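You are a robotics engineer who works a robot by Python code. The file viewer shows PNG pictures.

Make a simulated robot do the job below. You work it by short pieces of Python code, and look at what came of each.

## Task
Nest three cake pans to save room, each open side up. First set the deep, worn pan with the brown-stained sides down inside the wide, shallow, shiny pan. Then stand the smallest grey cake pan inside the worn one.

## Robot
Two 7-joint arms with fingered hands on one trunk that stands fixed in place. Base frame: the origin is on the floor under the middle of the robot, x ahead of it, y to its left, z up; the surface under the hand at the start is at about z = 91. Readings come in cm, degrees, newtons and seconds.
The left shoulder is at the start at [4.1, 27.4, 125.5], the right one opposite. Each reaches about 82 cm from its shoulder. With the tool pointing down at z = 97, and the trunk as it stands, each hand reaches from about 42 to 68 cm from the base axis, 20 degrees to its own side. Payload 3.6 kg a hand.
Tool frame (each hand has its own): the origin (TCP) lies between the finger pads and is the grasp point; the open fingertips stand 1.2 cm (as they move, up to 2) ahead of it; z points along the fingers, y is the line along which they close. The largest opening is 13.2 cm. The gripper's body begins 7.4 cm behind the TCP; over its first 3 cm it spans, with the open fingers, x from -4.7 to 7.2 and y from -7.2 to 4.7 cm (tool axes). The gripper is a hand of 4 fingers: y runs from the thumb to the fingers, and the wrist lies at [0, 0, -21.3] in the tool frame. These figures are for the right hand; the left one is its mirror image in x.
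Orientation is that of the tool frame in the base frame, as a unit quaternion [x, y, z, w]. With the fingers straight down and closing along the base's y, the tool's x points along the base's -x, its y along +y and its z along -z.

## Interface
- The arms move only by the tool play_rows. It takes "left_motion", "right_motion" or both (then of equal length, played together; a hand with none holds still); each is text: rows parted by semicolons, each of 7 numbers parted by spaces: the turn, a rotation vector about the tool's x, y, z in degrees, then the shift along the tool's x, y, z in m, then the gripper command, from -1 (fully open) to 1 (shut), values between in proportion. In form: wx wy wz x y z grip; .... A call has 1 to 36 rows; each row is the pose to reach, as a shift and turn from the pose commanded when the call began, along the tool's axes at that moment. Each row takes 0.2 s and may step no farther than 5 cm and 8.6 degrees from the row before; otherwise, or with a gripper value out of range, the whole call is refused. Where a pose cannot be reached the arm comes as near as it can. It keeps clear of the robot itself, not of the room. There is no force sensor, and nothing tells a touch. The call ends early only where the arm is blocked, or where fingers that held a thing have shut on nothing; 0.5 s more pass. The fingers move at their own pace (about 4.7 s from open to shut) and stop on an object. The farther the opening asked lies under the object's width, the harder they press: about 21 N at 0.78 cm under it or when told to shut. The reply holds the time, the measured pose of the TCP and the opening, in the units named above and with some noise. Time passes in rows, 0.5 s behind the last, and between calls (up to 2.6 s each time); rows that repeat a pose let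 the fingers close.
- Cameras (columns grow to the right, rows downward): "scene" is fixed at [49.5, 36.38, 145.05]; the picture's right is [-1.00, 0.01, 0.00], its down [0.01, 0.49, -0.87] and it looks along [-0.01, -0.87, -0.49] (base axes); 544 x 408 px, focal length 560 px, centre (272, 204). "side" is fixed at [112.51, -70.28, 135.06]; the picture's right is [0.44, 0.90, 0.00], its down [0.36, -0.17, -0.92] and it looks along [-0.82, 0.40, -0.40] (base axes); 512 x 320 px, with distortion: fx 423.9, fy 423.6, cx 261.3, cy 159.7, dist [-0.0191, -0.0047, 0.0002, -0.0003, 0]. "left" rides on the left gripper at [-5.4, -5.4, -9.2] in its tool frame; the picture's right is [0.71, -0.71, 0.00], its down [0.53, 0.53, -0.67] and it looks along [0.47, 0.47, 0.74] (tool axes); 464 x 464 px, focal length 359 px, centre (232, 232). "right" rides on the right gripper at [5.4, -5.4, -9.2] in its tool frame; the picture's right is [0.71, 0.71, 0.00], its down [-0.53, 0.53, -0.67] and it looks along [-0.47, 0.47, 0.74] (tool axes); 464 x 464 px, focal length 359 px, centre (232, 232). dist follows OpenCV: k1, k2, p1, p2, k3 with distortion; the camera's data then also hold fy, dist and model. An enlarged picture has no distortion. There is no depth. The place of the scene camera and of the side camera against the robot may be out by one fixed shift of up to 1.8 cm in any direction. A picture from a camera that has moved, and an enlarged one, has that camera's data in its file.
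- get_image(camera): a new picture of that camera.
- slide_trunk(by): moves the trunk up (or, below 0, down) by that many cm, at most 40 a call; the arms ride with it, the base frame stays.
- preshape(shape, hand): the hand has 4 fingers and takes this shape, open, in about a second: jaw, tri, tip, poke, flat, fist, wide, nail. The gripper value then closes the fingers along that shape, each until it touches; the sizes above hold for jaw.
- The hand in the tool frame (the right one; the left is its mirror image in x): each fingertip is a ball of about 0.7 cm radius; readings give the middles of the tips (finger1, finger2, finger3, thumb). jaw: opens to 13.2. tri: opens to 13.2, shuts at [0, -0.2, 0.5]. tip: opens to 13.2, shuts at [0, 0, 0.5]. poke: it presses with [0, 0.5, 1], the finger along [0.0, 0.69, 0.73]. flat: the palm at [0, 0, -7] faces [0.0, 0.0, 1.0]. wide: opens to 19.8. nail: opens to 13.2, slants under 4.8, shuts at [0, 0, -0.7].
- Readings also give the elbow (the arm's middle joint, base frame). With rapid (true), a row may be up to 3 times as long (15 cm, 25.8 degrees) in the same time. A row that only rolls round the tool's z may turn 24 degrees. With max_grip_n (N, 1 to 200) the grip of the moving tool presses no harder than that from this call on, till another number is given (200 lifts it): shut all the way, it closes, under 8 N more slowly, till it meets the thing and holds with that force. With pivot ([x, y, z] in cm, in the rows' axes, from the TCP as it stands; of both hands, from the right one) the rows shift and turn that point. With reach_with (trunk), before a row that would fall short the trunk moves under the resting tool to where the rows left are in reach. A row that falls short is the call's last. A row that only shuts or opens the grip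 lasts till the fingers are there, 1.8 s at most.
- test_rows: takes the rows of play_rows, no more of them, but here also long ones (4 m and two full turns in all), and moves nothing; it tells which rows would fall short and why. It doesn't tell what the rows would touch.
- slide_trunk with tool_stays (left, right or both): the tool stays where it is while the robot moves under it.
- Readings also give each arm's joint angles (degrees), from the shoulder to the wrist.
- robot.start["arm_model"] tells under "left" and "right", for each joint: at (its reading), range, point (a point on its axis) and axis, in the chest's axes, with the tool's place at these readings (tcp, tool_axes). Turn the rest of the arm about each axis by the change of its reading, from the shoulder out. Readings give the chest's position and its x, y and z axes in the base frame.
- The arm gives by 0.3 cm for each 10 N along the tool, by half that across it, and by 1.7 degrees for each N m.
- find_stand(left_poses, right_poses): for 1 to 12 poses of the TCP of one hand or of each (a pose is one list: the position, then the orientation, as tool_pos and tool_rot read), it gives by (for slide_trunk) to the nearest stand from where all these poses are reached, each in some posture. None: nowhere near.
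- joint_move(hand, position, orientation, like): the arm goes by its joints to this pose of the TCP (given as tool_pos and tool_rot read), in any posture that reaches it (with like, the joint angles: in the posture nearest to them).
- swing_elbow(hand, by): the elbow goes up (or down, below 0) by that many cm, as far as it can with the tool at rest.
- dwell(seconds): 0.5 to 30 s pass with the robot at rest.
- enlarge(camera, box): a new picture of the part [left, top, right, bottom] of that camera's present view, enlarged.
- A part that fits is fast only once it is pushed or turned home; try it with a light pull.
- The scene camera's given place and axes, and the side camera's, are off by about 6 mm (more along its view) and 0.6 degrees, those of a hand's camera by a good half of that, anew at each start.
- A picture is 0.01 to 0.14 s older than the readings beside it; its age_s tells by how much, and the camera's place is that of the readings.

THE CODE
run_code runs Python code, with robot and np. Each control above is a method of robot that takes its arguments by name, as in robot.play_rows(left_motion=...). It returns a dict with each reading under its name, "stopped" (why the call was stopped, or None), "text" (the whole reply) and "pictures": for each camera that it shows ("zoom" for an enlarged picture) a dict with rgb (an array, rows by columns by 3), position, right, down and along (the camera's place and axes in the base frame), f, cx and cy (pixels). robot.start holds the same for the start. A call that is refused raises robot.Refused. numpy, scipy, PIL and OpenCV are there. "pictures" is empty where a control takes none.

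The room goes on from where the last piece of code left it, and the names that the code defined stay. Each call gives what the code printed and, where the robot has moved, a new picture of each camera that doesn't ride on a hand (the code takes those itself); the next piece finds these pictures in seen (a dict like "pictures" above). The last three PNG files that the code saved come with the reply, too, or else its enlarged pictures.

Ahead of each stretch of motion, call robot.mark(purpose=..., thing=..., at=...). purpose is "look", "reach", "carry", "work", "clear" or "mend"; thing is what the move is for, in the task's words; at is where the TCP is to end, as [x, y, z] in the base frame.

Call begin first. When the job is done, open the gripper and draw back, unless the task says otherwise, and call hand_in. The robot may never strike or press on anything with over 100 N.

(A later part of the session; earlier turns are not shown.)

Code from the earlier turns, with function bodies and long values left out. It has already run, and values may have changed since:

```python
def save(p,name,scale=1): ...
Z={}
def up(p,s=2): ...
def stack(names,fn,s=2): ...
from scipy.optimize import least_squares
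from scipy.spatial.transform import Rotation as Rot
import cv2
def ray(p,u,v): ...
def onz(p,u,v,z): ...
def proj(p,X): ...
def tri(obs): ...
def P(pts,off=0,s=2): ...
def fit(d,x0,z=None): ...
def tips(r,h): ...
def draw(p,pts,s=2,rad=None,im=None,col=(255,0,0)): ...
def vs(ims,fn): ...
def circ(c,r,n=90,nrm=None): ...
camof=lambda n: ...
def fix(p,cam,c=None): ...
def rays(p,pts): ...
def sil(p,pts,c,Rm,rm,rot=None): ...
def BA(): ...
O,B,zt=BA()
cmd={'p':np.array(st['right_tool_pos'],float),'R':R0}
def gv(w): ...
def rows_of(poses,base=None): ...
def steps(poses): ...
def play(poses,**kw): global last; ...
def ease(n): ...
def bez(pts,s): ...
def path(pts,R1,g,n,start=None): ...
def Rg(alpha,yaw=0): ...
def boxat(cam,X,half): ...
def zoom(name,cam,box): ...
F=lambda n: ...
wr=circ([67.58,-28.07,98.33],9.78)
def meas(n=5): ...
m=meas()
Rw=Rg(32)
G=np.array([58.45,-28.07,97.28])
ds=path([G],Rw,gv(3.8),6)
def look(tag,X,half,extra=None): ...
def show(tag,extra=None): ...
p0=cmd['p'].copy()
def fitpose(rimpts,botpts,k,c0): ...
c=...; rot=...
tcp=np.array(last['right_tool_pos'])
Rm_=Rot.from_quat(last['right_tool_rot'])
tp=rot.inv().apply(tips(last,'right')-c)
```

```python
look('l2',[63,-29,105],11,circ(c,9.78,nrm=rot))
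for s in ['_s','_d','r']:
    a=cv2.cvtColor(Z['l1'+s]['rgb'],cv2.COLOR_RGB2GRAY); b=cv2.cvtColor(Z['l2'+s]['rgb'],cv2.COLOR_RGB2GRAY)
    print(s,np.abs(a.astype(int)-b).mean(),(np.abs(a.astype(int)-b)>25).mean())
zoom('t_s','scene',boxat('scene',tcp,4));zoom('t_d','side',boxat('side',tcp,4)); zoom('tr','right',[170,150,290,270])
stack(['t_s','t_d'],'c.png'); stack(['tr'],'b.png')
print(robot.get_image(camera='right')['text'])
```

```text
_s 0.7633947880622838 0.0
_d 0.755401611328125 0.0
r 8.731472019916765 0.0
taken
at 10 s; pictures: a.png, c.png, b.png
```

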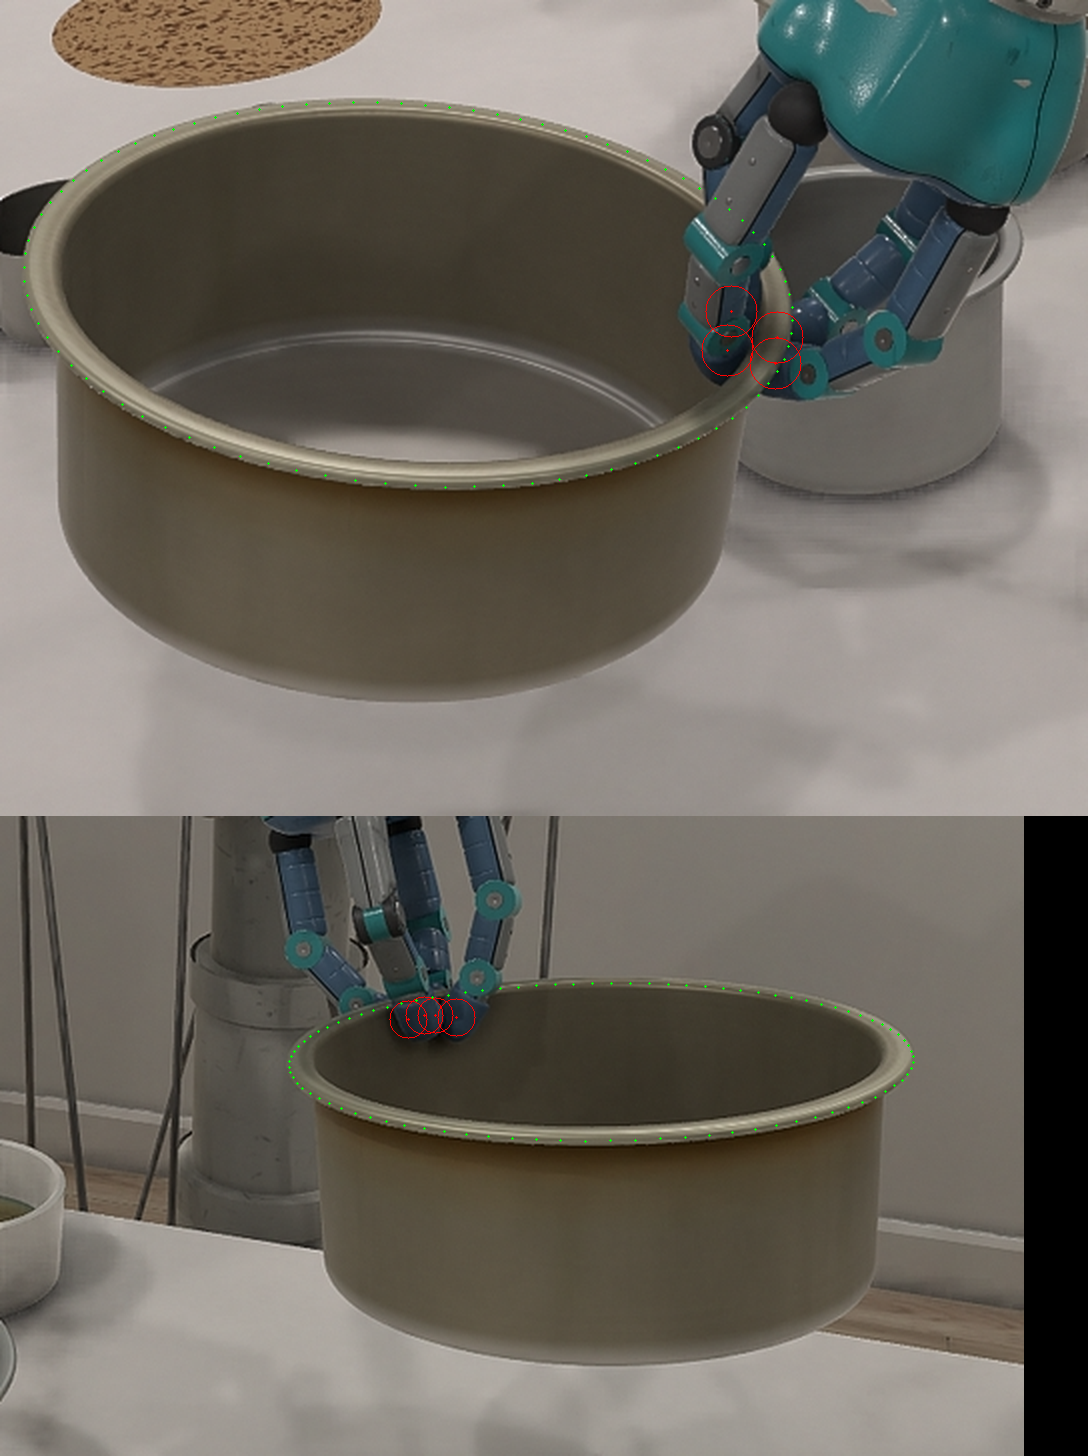

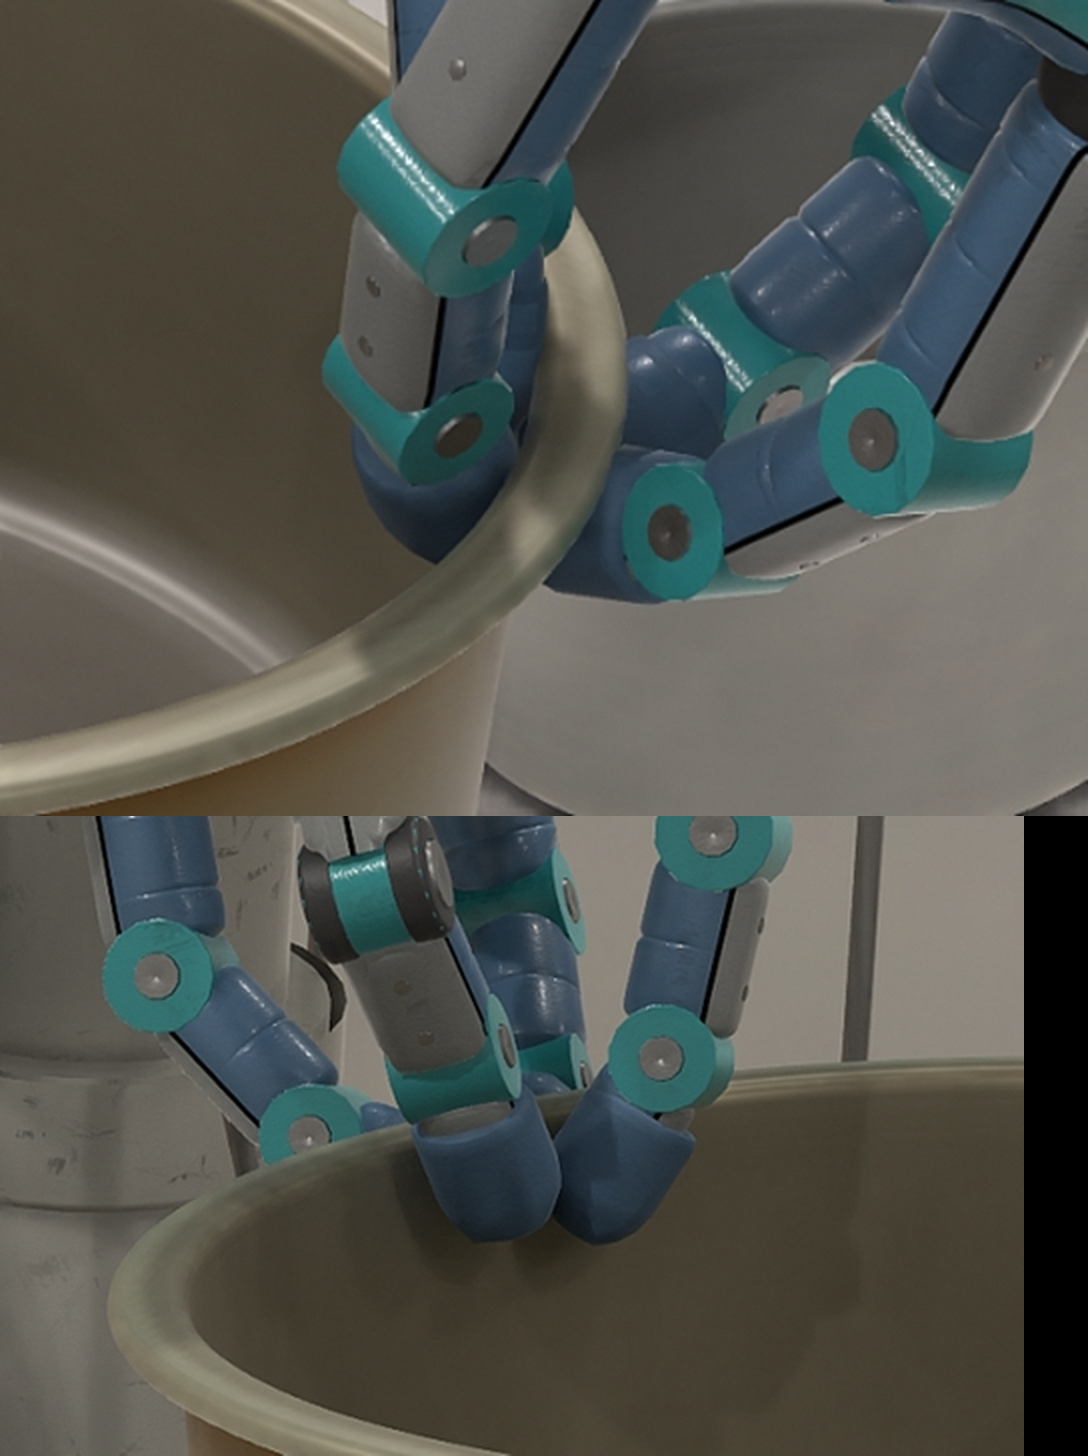

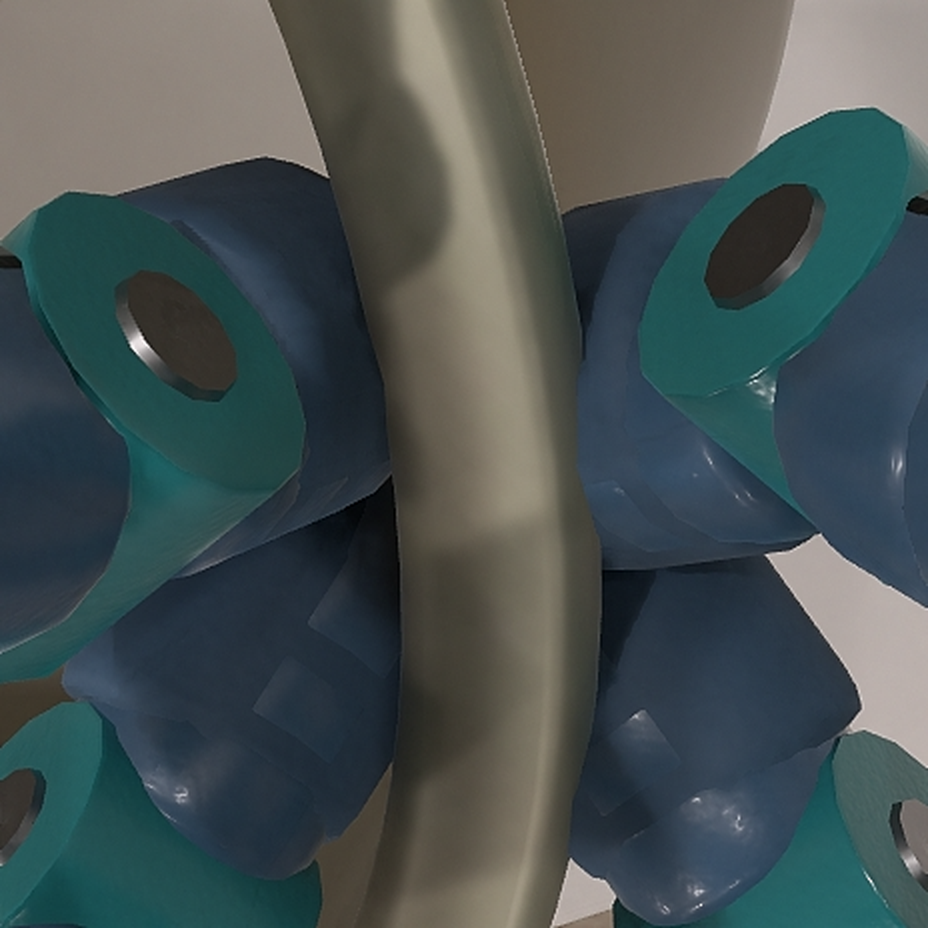

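```python
cmd['p']=np.array([57.17,-28.76,107.78])
A=np.array([24.58,-58.2,105.0])
cr=path([[50,-35.5,112],[24.58,-58.2,113],A],Rg(20.5),1.0,24)
print(steps(cr)); 
for p,_,_ in cr:
    cc=p+[9,0,-7.3]
    if np.hypot(*(cc[:2]-O['small'][:2]))<16: print(cc.round(1),end=' ')
t=robot.test_rows(right_motion=rows_of(cr))['text']; print(t)
if 'every row is in reach' in t:
    robot.mark(purpose='carry',thing='deep, worn pan into the wide, shallow, shiny pan',at=[24.6,-58.2,98.3])
    play(cr)
    sr=circ([33.51,-58.15,95.82],10.77)
    look('c1',[32,-58,99],11,np.vstack([sr,circ([33.51,-58.15,105.1],9.78)]))
```

```text
(np.float64(3.690971313085265), np.float64(0.5923755787037074))
[ 57.7 -36.5 103. ] [ 55.3 -38.7 103.3] [ 52.7 -41.1 103.6] [ 49.9 -43.5 103.7] [ 47.2 -46.  103.7] [ 44.5 -48.4 103.5] [ 42.  -50.6 103.2] every row is in reach
right fingertips at the last pose, as now bent (base frame): [[24.2, -58.8, 104.5], [24.2, -57.7, 104.5], [25.4, -57.6, 104.6], [25.4, -59.0, 104.9]]
steps [3.69 0.59] 24
stopped None
time_s: 15.6
right_tool_pos: [24.57, -58.37, 104.91]
right_tool_rot: [-0.374, 0.91, -0.068, 0.163]
right_grip_width: 1.32
right_shape: jaw
right_fingertips: [[0.81, -0.04, 0.26], [0.0, 0.89, 0.32], [-0.87, 0.02, 0.6], [-0.01, -0.97, 0.31]]
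right_joint angles: [44.5, 139.2, -80.7, 124.9, 120.1, -32.4, -148.6]
right_elbow: [-6.03, -51.76, 141.79]
right joints allow a turn about the tool's z of: [350.0, -30.0]
trunk travel left (down, up): [-50.5, 17.1]
chest position: [0.31, -0.08, 122.86]
chest axes: [[1.0, 0.0, -0.0099], [0.0, 1.0, 0.0002], [0.0099, -0.0002, 1.0]]
err [-0.01 -0.17 -0.09] [ 0.    0.15 -0.31]
at 16 s; pictures: scene, side, a.png, b.png
```

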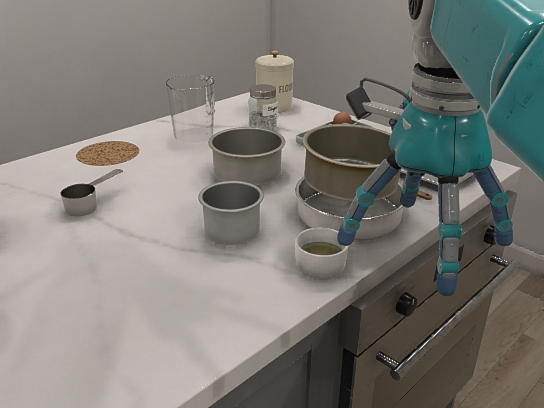

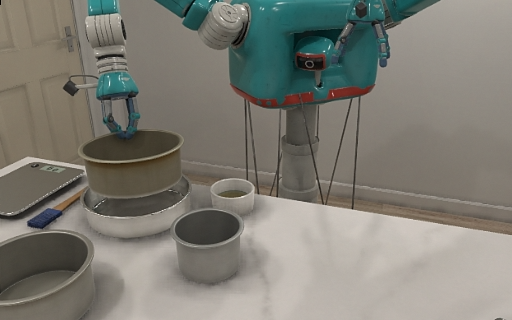

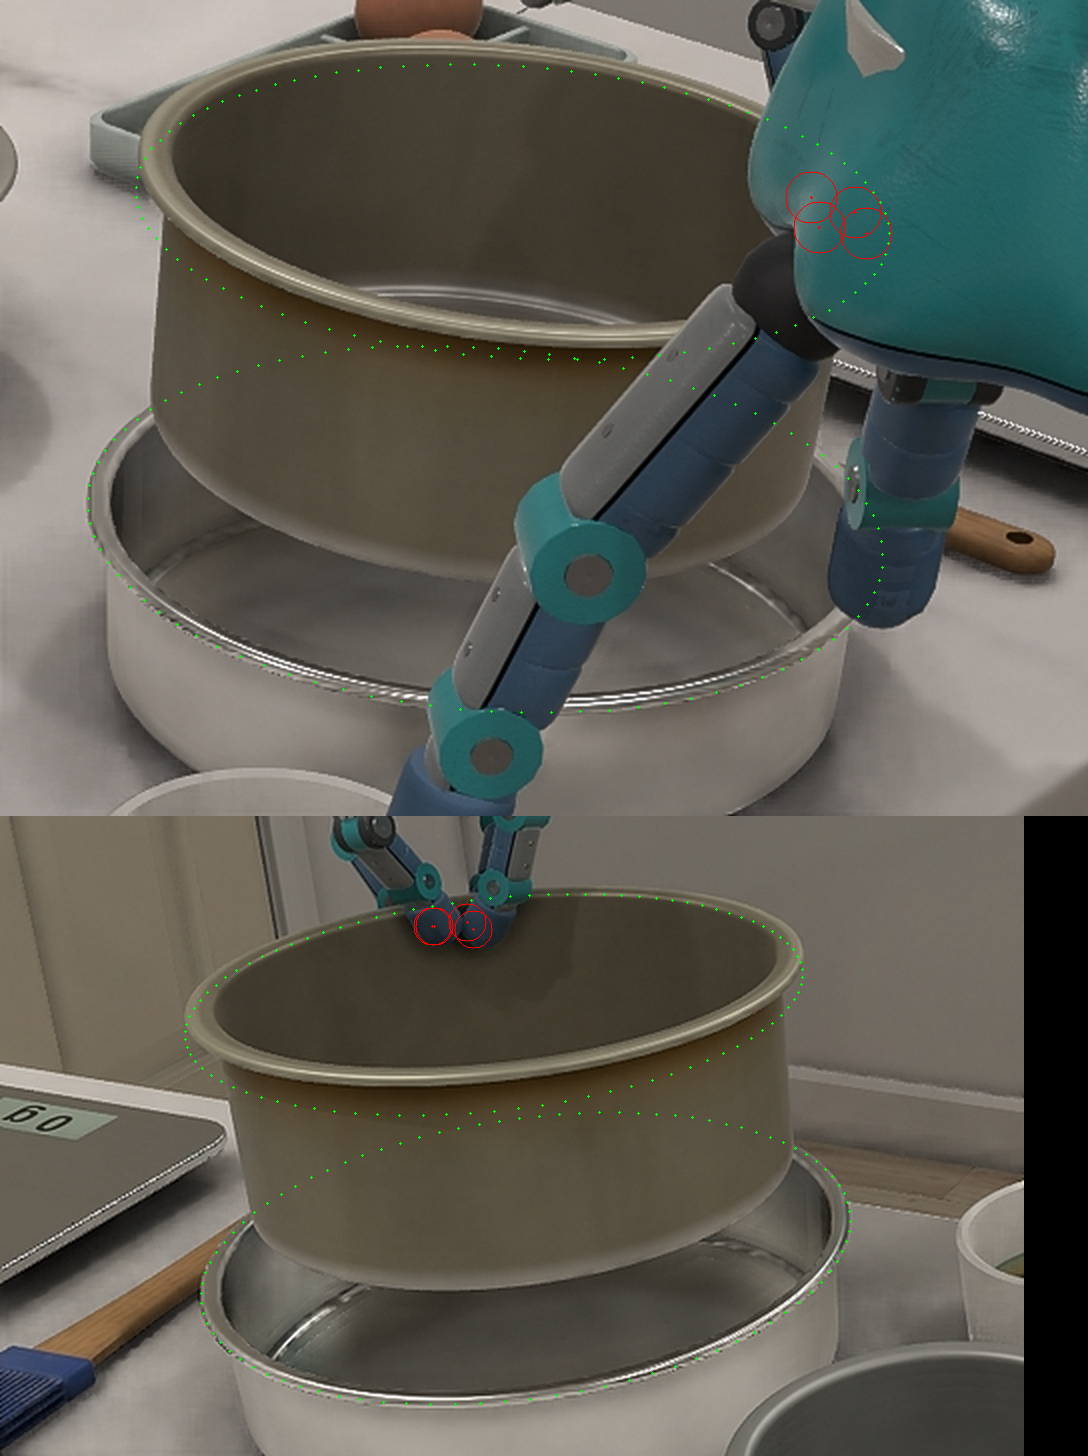

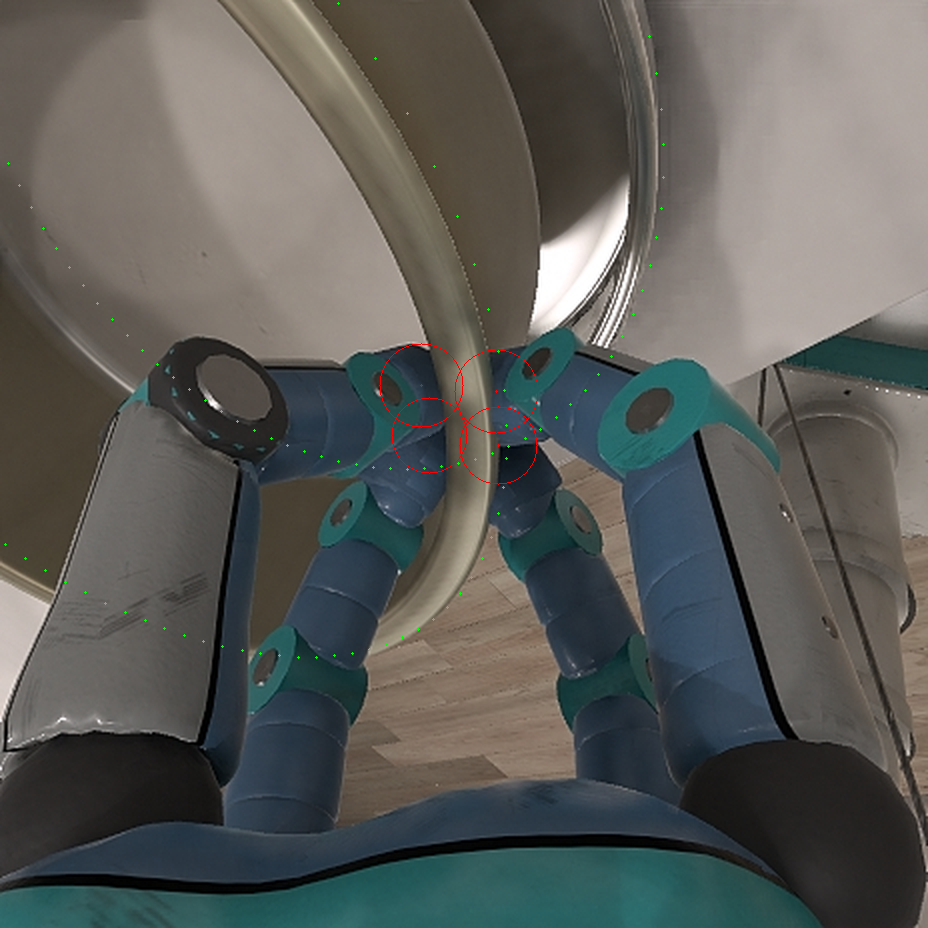

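```python
c,rot=fitpose({'c1_s':P([(138,152),(165,100),(250,58),(400,38),(540,46),(660,70),(755,108),(160,212),(240,270),(400,325),(560,347),(660,347)]),
 'c1_d':P([(187,1022),(215,980),(310,932),(400,905),(600,888),(720,898),(785,925),(803,957),(782,995),(680,1042),(540,1075),(380,1087),(260,1073),(210,1052)],816)},
 {'c1_s':P([(165,440),(220,497),(330,551),(460,579),(680,572),(760,540),(803,495)]),'c1_d':P([(268,1245),(330,1276),(450,1290),(580,1279),(700,1243),(775,1195)],816)},'worn',[33.5,-58,105])
tcp=np.array(last['right_tool_pos']); Rm_=Rot.from_quat(last['right_tool_rot'])
print(Z['c1r']['position']-Rm_.apply([5.4,-5.4,-9.2]),cmd['p'])
rel=rot.inv().apply(cmd['p']-c); print(rel)
Rp=Rot.from_rotvec(-0.9*rot.as_rotvec())*cmd['R']
D=np.array([33.51,-58.15,98.40])+rel; print(D)
dn=path([D],Rp,1.0,10)
print(robot.test_rows(right_motion=rows_of(dn))['text'])
```

```text
worn [ 33.52 -58.02 105.66  -0.27  -3.07] rms 0.053
[ 24.55185658 -58.1202674  105.06503385] [ 24.58 -58.2  105.  ]
[-8.958685   -0.17414595 -0.17796034]
[ 24.551315   -58.32414595  98.22203966]
every row is in reach
right fingertips at the last pose, as now bent (base frame): [[24.1, -58.9, 97.7], [24.1, -57.8, 97.7], [25.3, -57.8, 97.8], [25.3, -59.1, 98.1]]
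at 16 s; pictures: scene, side
```

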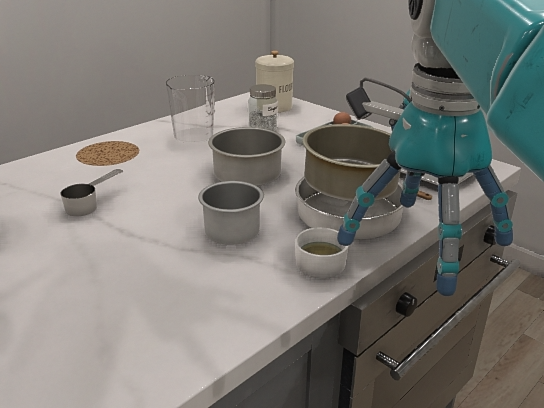

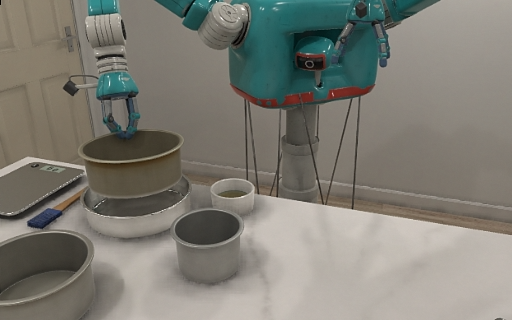

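```python
play(dn)
look('d1',[32,-58,96],11,np.vstack([sr,circ([33.51,-58.15,98.45],9.78)]))
```

```text
steps [1.   0.41] 10
stopped None
time_s: 18.1
right_tool_pos: [24.53, -58.35, 98.47]
right_tool_rot: [-0.38, 0.912, -0.057, 0.145]
right_grip_width: 1.3
right_shape: jaw
right_fingertips: [[0.81, -0.04, 0.26], [0.0, 0.89, 0.32], [-0.87, 0.02, 0.6], [-0.01, -0.97, 0.31]]
right_joint angles: [38.0, 129.9, -83.1, 122.7, 110.5, -24.8, -141.6]
right_elbow: [-2.19, -54.37, 139.54]
right joints allow a turn about the tool's z of: [350.0, -30.0]
trunk travel left (down, up): [-50.5, 17.1]
chest position: [0.29, -0.04, 122.86]
chest axes: [[1.0, 0.0, -0.0097], [0.0, 1.0, -0.0001], [0.0097, 0.0001, 1.0]]
err [-0.02 -0.03  0.25] [ 0.04 -0.19  0.29]
at 18 s; pictures: scene, side, a.png, b.png
```

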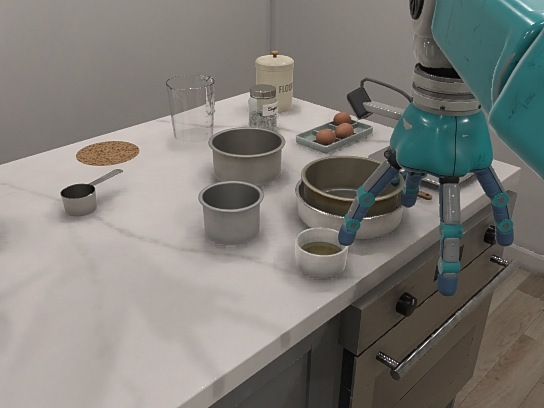

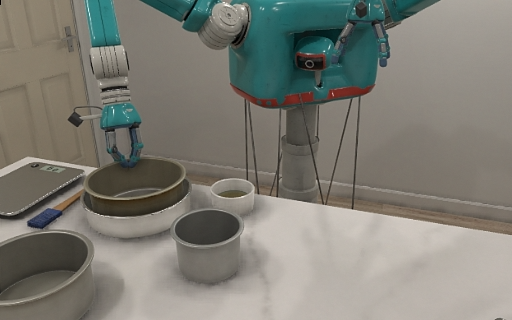

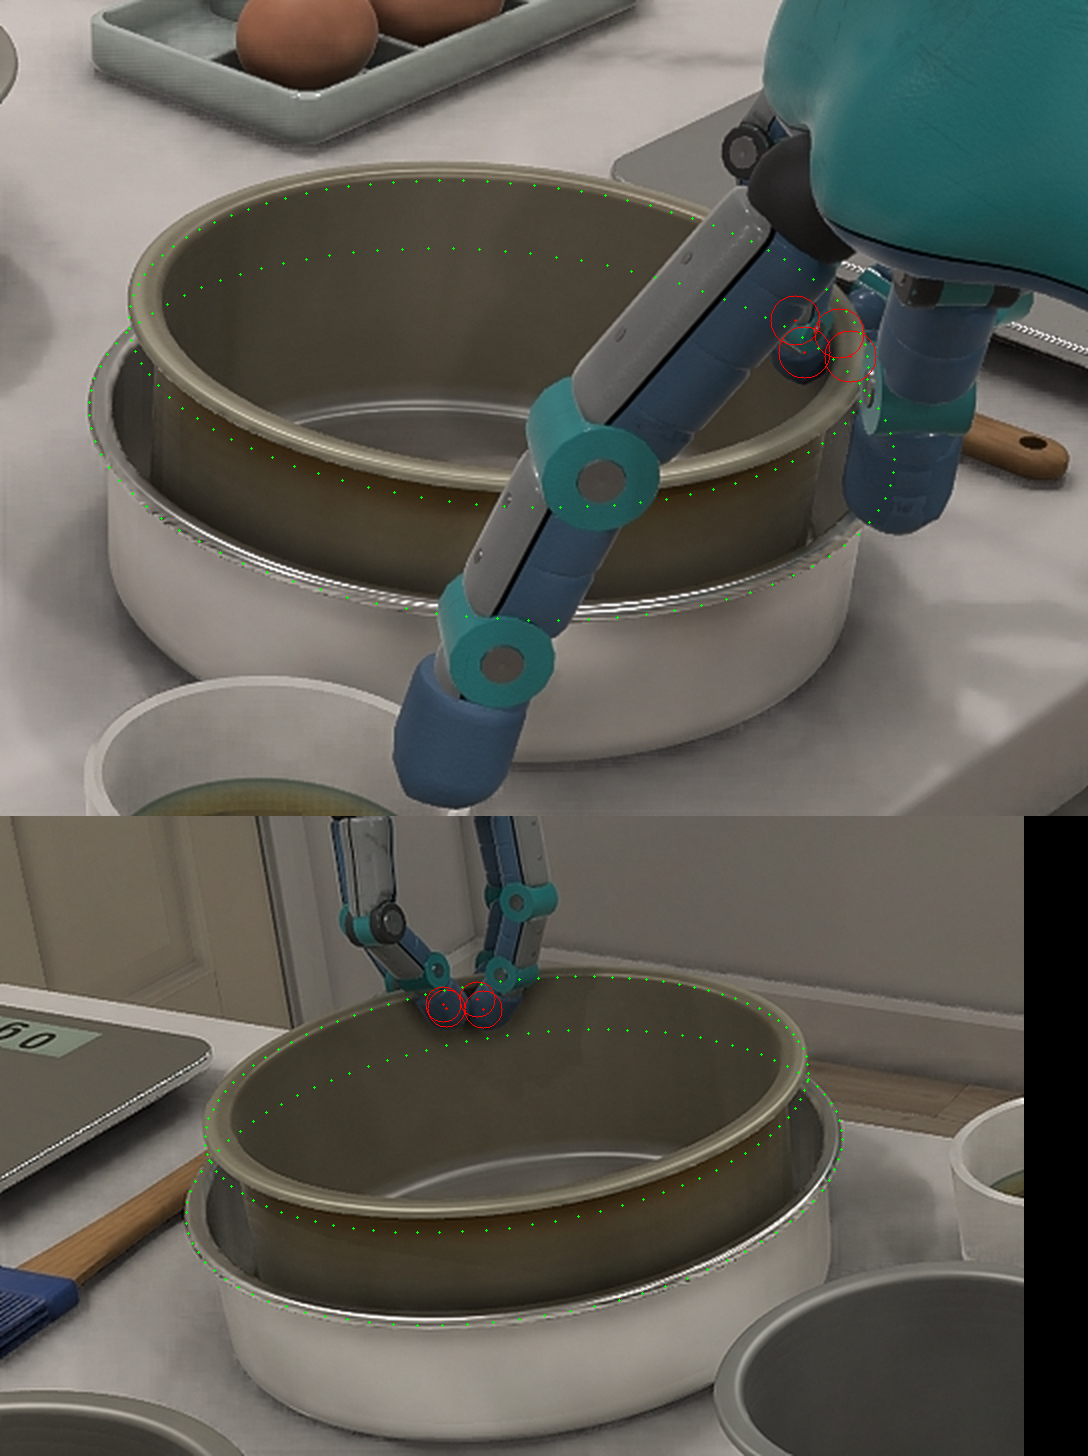

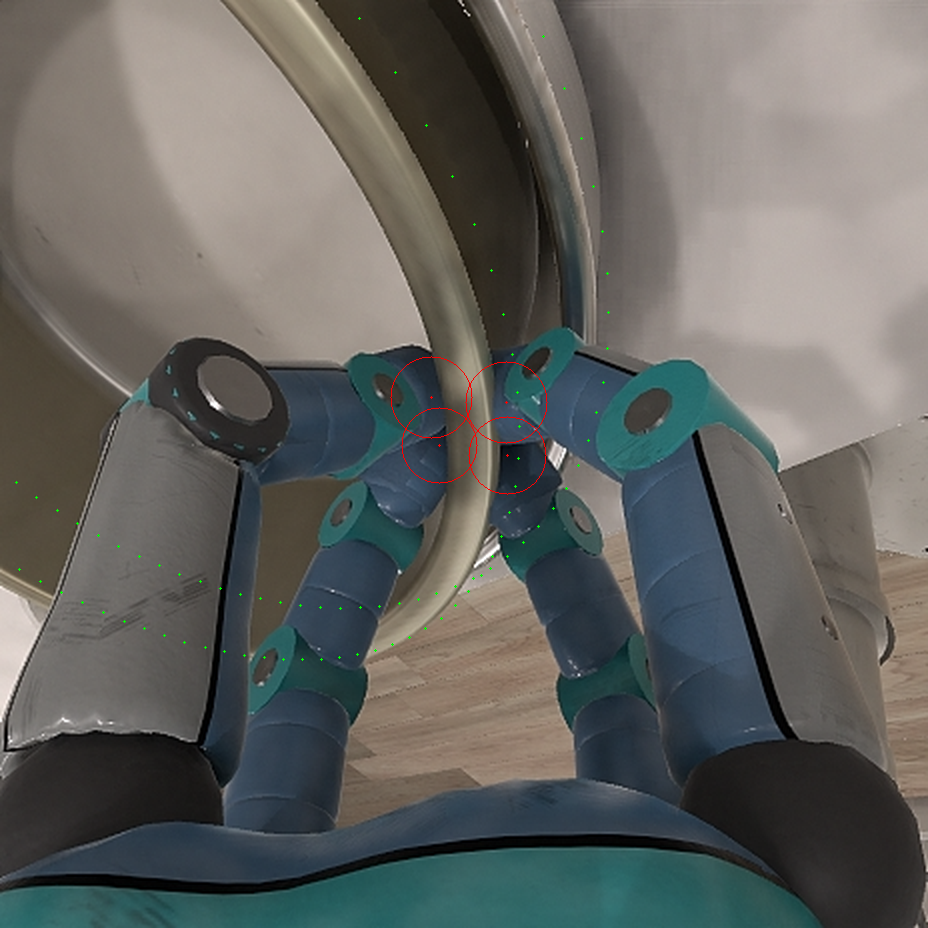

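```python
c,rot=fitpose({'d1_s':P([(128,300),(150,245),(230,194),(340,167),(450,162),(580,177),(700,212),(165,377),(260,438),(380,478),(490,493),(680,489),(780,460),(850,405)]),
 'd1_d':P([(204,1120),(230,1072),(320,1018),(390,993),(560,971),(660,977),(760,1005),(807,1058),(780,1108),(690,1164),(560,1203),(420,1218),(300,1206),(225,1168)],816)},{},'worn',[33.5,-58,99])
Rm_=Rot.from_quat(last['right_tool_rot'])
print(Z['d1r']['position']-Rm_.apply([5.4,-5.4,-9.2]),cmd['p'], 'near rim',c+rot.apply([-8.5,0,0]),'far',c+rot.apply([8.5,0,0]))
```

```text
worn [ 33.54 -58.2   98.83  -0.23  -1.59] rms 0.055
[ 24.67267386 -58.25612364  98.67419601] [ 24.551315   -58.32414595  98.22203966] near rim [ 25.04517605 -58.19812826  98.59559709] far [ 42.0386186  -58.19719412  99.0677302 ]
at 18 s; pictures: none, as the robot has not moved
```

```python
p0=cmd['p'].copy(); Rr=Rot.from_euler('y',1.5,degrees=True)*cmd['R']
rel_=[(p0+[0,0,0.1],Rr,1.0),(p0+[0,0,0.1],Rr,gv(3.8))]
S=np.array([56.22,-51.32,97.95]); Rs=Rg(0)
s0={'p':p0+[0,0,0.1],'R':Rr}
go=path([p0+[-2.5,0,10],[28,-57.5,110],S+[0,0,14],S+[0,0,4.0]],Rs,-1.0,20,start=s0)
go=[(p,r,gv(min(13.2,3.8+0.55*max(0,i-1)))) for i,(p,r,g) in enumerate(go)]
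print(steps(rel_+go)); print([ (p.round(1).tolist(),round(g,2)) for p,r,g in go])
print(robot.test_rows(right_motion=rows_of(rel_+go+[(S,Rs,-1),(S+[0,0,10],Rs,1),([45,-55,109],Rs,1),([33.5,-58.2,108],Rs,1),([33.5,-58.2,98.3],Rs,1),([33.5,-58.2,110],Rs,1)]))['text'])
```

```text
(np.float64(4.123838990015528), np.float64(1.4999999999999998))
[([24.5, -58.3, 98.6], 0.42), ([24.3, -58.3, 99.4], 0.42), ([24.1, -58.3, 100.6], 0.34), ([24.1, -58.3, 101.9], 0.26), ([24.4, -58.1, 103.4], 0.17), ([25.2, -57.9, 104.9], 0.09), ([26.6, -57.6, 106.2], 0.01), ([28.7, -57.2, 107.4], -0.08), ([31.6, -56.6, 108.2], -0.16), ([35.1, -55.8, 108.8], -0.24), ([39.0, -55.0, 109.1], -0.33), ([43.1, -54.1, 108.9], -0.41), ([46.9, -53.3, 108.5], -0.49), ([50.2, -52.6, 107.7], -0.58), ([52.8, -52.1, 106.6], -0.66), ([54.6, -51.7, 105.4], -0.74), ([55.6, -51.4, 104.1], -0.83), ([56.1, -51.3, 103.0], -0.91), ([56.2, -51.3, 102.2], -0.99), ([56.2, -51.3, 102.0], -1.0)]
every row is in reach
right fingertips at the last pose, as now bent (base frame): [[32.9, -58.8, 109.7], [32.9, -57.7, 109.7], [34.1, -57.7, 109.4], [34.2, -58.9, 109.7]]
at 18 s; pictures: scene, side
```

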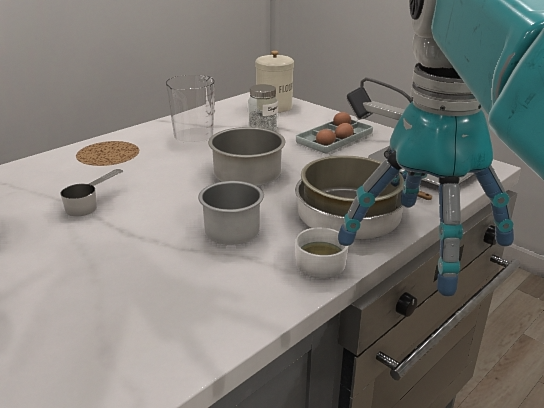

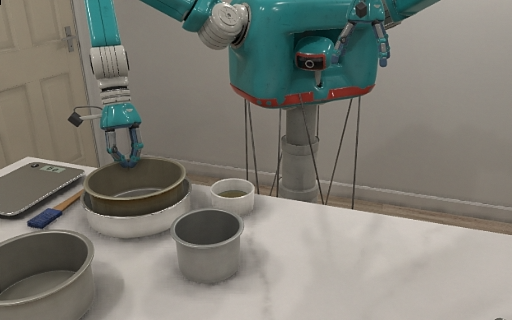

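```python
robot.mark(purpose='clear',thing='deep, worn pan',at=[24.6,-58.3,98.3])
play(rel_)
if last['right_grip_width']>3.0:
    robot.mark(purpose='reach',thing='smallest grey cake pan',at=[56.2,-51.3,98.0])
    go=path([p0+[-2.2,0,8],[28,-57.5,107],S+[0,0,10],S+[0,0,4.0]],Rs,-1.0,20)
    go=[(p,r,gv(min(13.2,3.8+0.55*i))) for i,(p,r,g) in enumerate(go)]
    play(go)
    sm=circ([56.22,-51.32,98.33],5.87)
    look('s1',[56,-51,99],9,sm)
    zoom('n1_s','scene',boxat('scene',[33,-58,96],10));zoom('n1_d','side',boxat('side',[33,-58,96],9))
    vs([draw(F(n),np.vstack([sr,circ([33.6,-58.2,98.6],9.78)]),2,col=(0,255,0)) for n in ['n1_s','n1_d']],'c.png')
    print(Z['s1r']['position']-Rs.apply([5.4,-5.4,-9.2]))
```

```text
steps [0.1 1.5] 2
stopped None
time_s: 19.6
right_tool_pos: [24.53, -58.42, 98.35]
right_tool_rot: [-0.38, 0.914, -0.052, 0.131]
right_grip_width: 3.81
right_shape: jaw
right_fingertips: [[2.51, -0.02, 0.46], [0.0, 2.49, 0.53], [-2.6, -0.04, 0.52], [0.04, -2.57, 0.47]]
right_joint angles: [37.6, 129.3, -81.9, 122.1, 109.9, -27.1, -140.4]
right_elbow: [-1.08, -54.6, 139.16]
right joints allow a turn about the tool's z of: [350.0, -30.0]
trunk travel left (down, up): [-50.5, 17.1]
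chest position: [0.31, -0.06, 122.86]
chest axes: [[1.0, 0.0, -0.0098], [0.0, 1.0, 0.0001], [0.0098, -0.0001, 1.0]]
err [-0.02 -0.1   0.03] [-0.03  0.03  0.19]
steps [4.1  1.21] 20
stopped None
time_s: 24.0
right_tool_pos: [56.3, -51.49, 101.91]
right_tool_rot: [-0.384, 0.923, 0.0, 0.001]
right_grip_width: 13.18
right_shape: jaw
right_fingertips: [[7.29, 0.04, 0.6], [-0.04, 7.28, 0.56], [-7.19, 0.06, 0.57], [-0.01, -7.31, 0.48]]
right_joint angles: [68.0, 60.3, -55.3, 48.4, 82.7, -92.4, -134.4]
right_elbow: [27.45, -48.81, 122.21]
right joints allow a turn about the tool's z of: [310.0, -30.0]
trunk travel left (down, up): [-50.5, 17.1]
chest position: [0.35, -0.06, 122.86]
chest axes: [[0.9999, 0.0, -0.0102], [0.0, 1.0, 0.0001], [0.0102, -0.0001, 0.9999]]
err [ 0.08 -0.17 -0.04] [ 0.04 -0.11  0.18]
[ 56.2        -51.32324676 102.03      ]
at 24 s; pictures: scene, side, a.png, b.png, c.png
```

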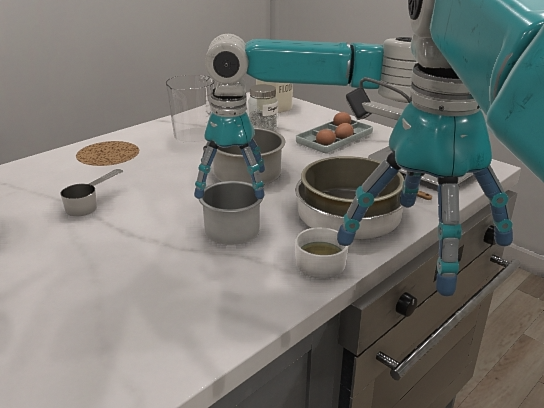

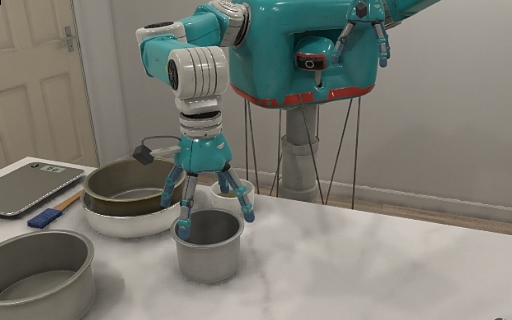

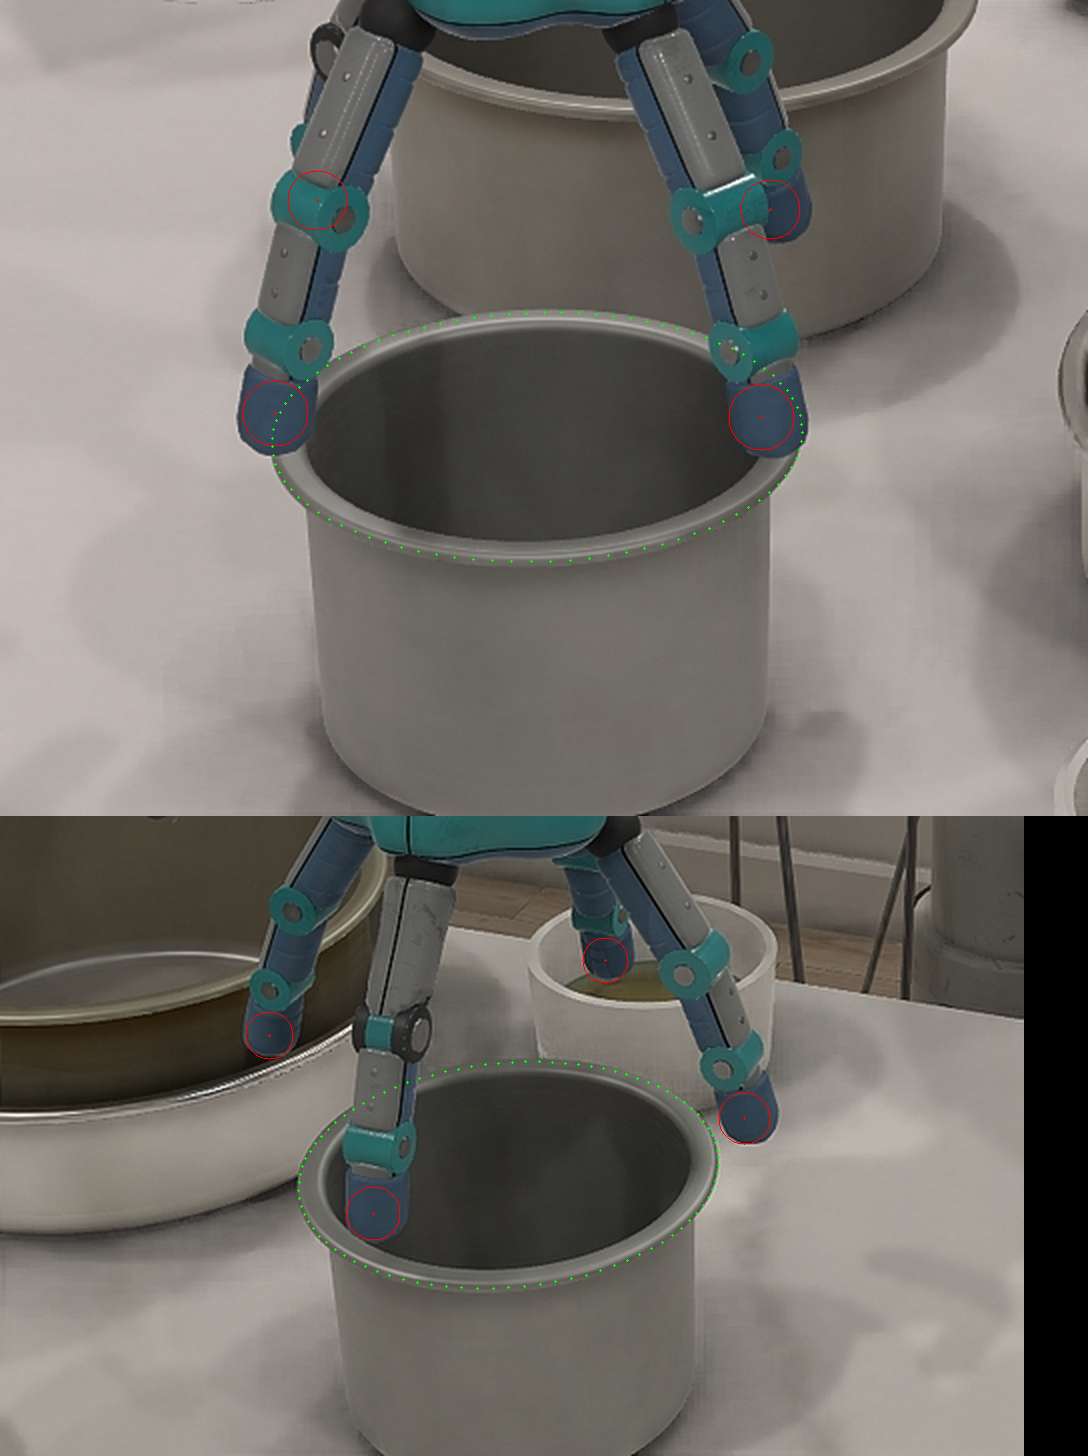

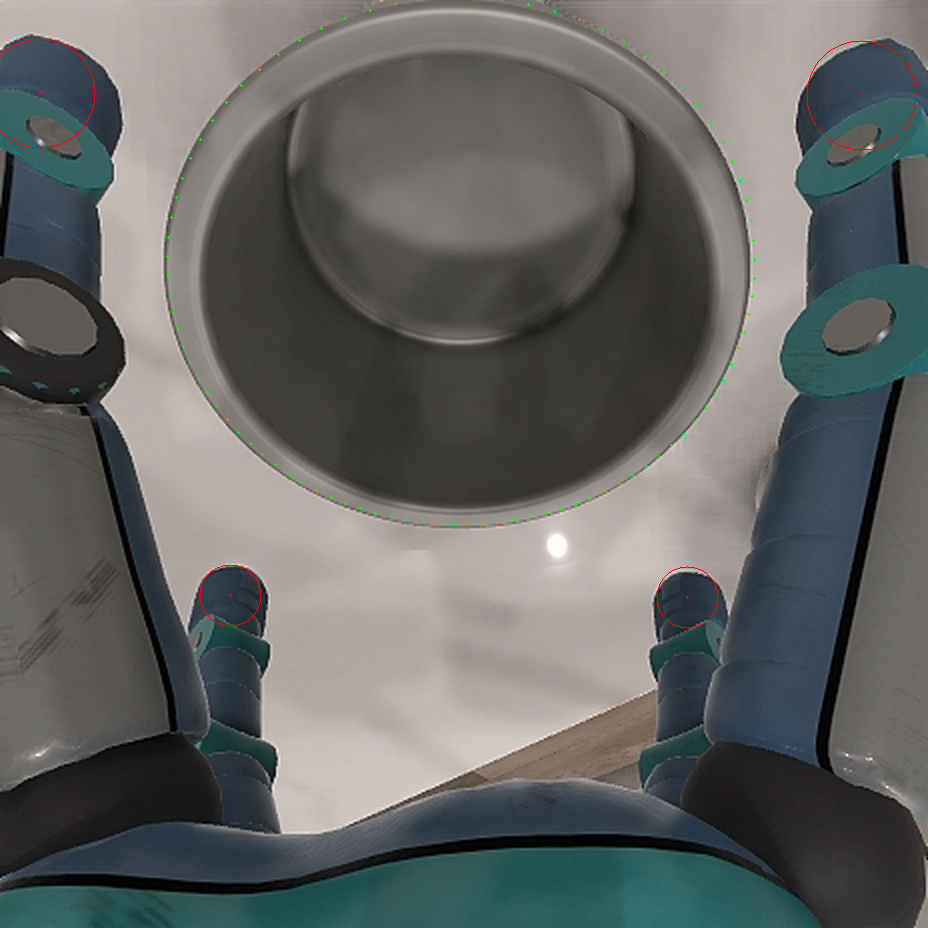

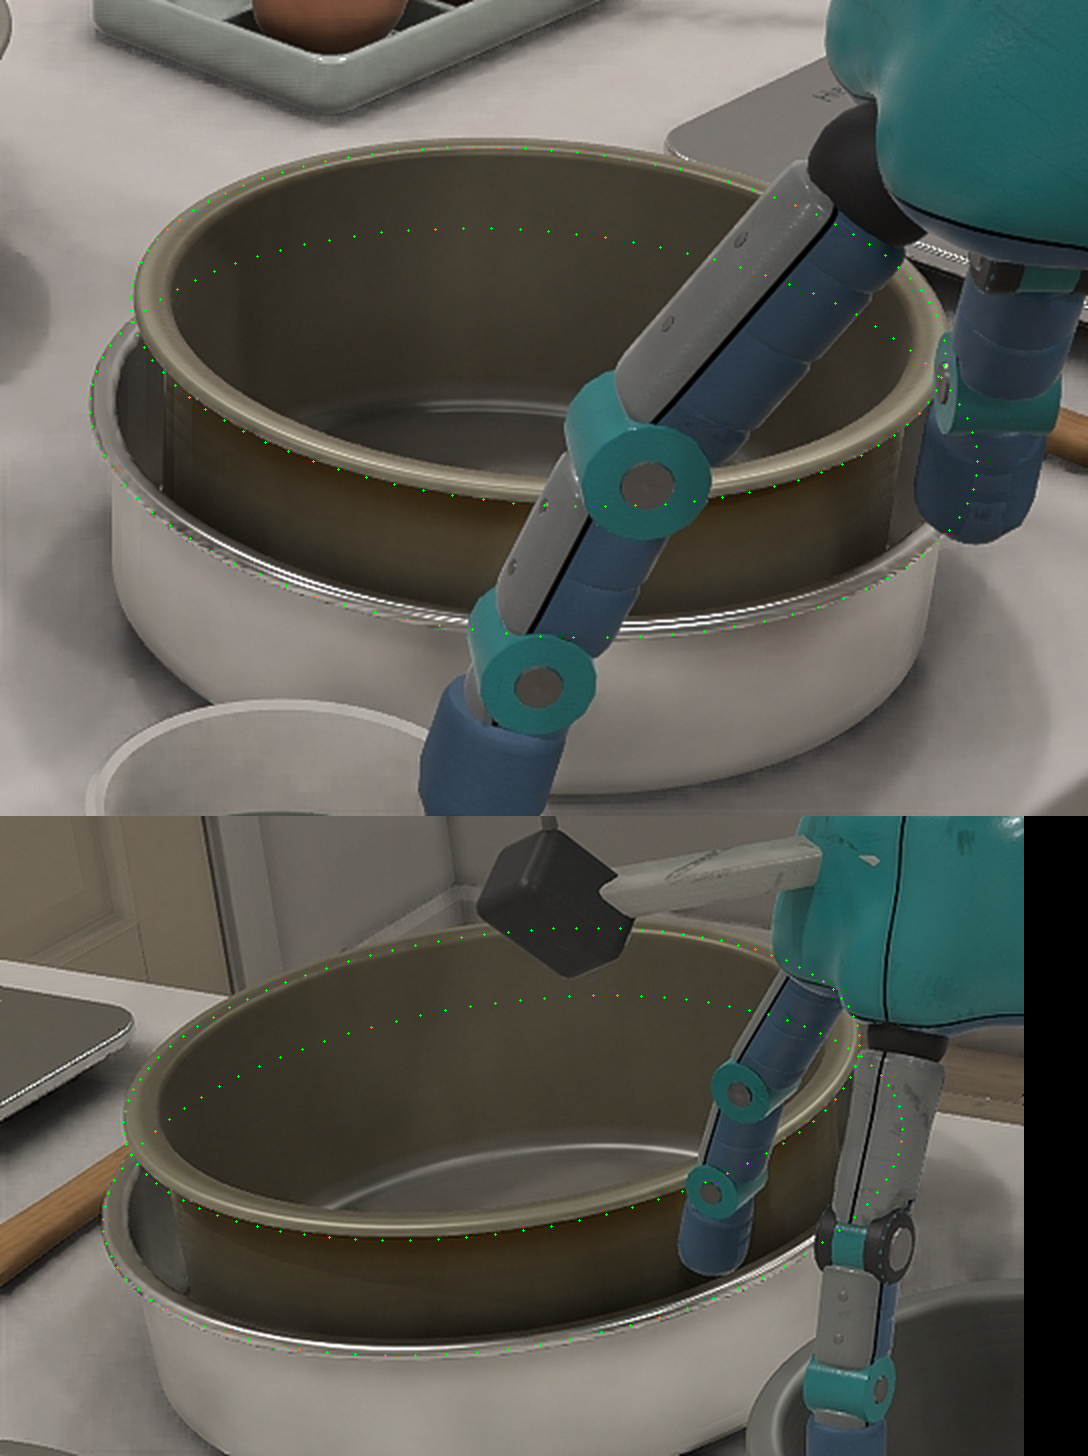

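```python
cw,rw=fitpose({'n1_s':P([(134,288),(160,225),(250,170),(370,143),(490,138),(640,154),(770,193),(900,263),(944,320),(170,370),(280,440),(420,482),(545,499),(730,497),(840,468),(920,415)]),
 'n1_d':P([(124,1113),(150,1058),(230,997),(350,952),(480,927),(680,927),(765,948),(150,1175),(250,1221),(400,1235),(560,1221),(680,1191),(800,1133),(850,1075)],816)},{},'worn',[33.5,-58,99])
S=np.array([56.25,-51.3,97.8])
ds=path([S],Rs,-1.0,5)
play(ds+[(S,Rs,gv(9.5))],max_grip_n=14)
look('s2',[56,-51,97],9,sm)
```

```text
worn [ 3.356e+01 -5.820e+01  9.874e+01  5.000e-02 -5.400e-01] rms 0.062
steps [1.23 0.  ] 6
stopped None
time_s: 26.5
right_tool_pos: [56.16, -51.32, 97.78]
right_tool_rot: [-0.384, 0.923, 0.0, 0.001]
right_grip_width: 11.02
right_shape: jaw
right_fingertips: [[5.92, -0.01, 0.64], [0.04, 5.75, 0.59], [-5.89, 0.07, 0.64], [-0.06, -6.24, 0.63]]
right_joint angles: [64.0, 58.7, -55.1, 48.1, 81.8, -88.2, -134.5]
right_elbow: [27.15, -48.74, 120.35]
right joints allow a turn about the tool's z of: [310.0, -30.0]
trunk travel left (down, up): [-50.5, 17.1]
chest position: [0.36, -0.06, 122.86]
chest axes: [[0.9999, 0.0, -0.0103], [0.0, 1.0, 0.0001], [0.0103, -0.0001, 0.9999]]
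err [-0.09 -0.02 -0.02] [ 0.04 -0.11  0.18]
at 27 s; pictures: scene, side, a.png, b.png
```

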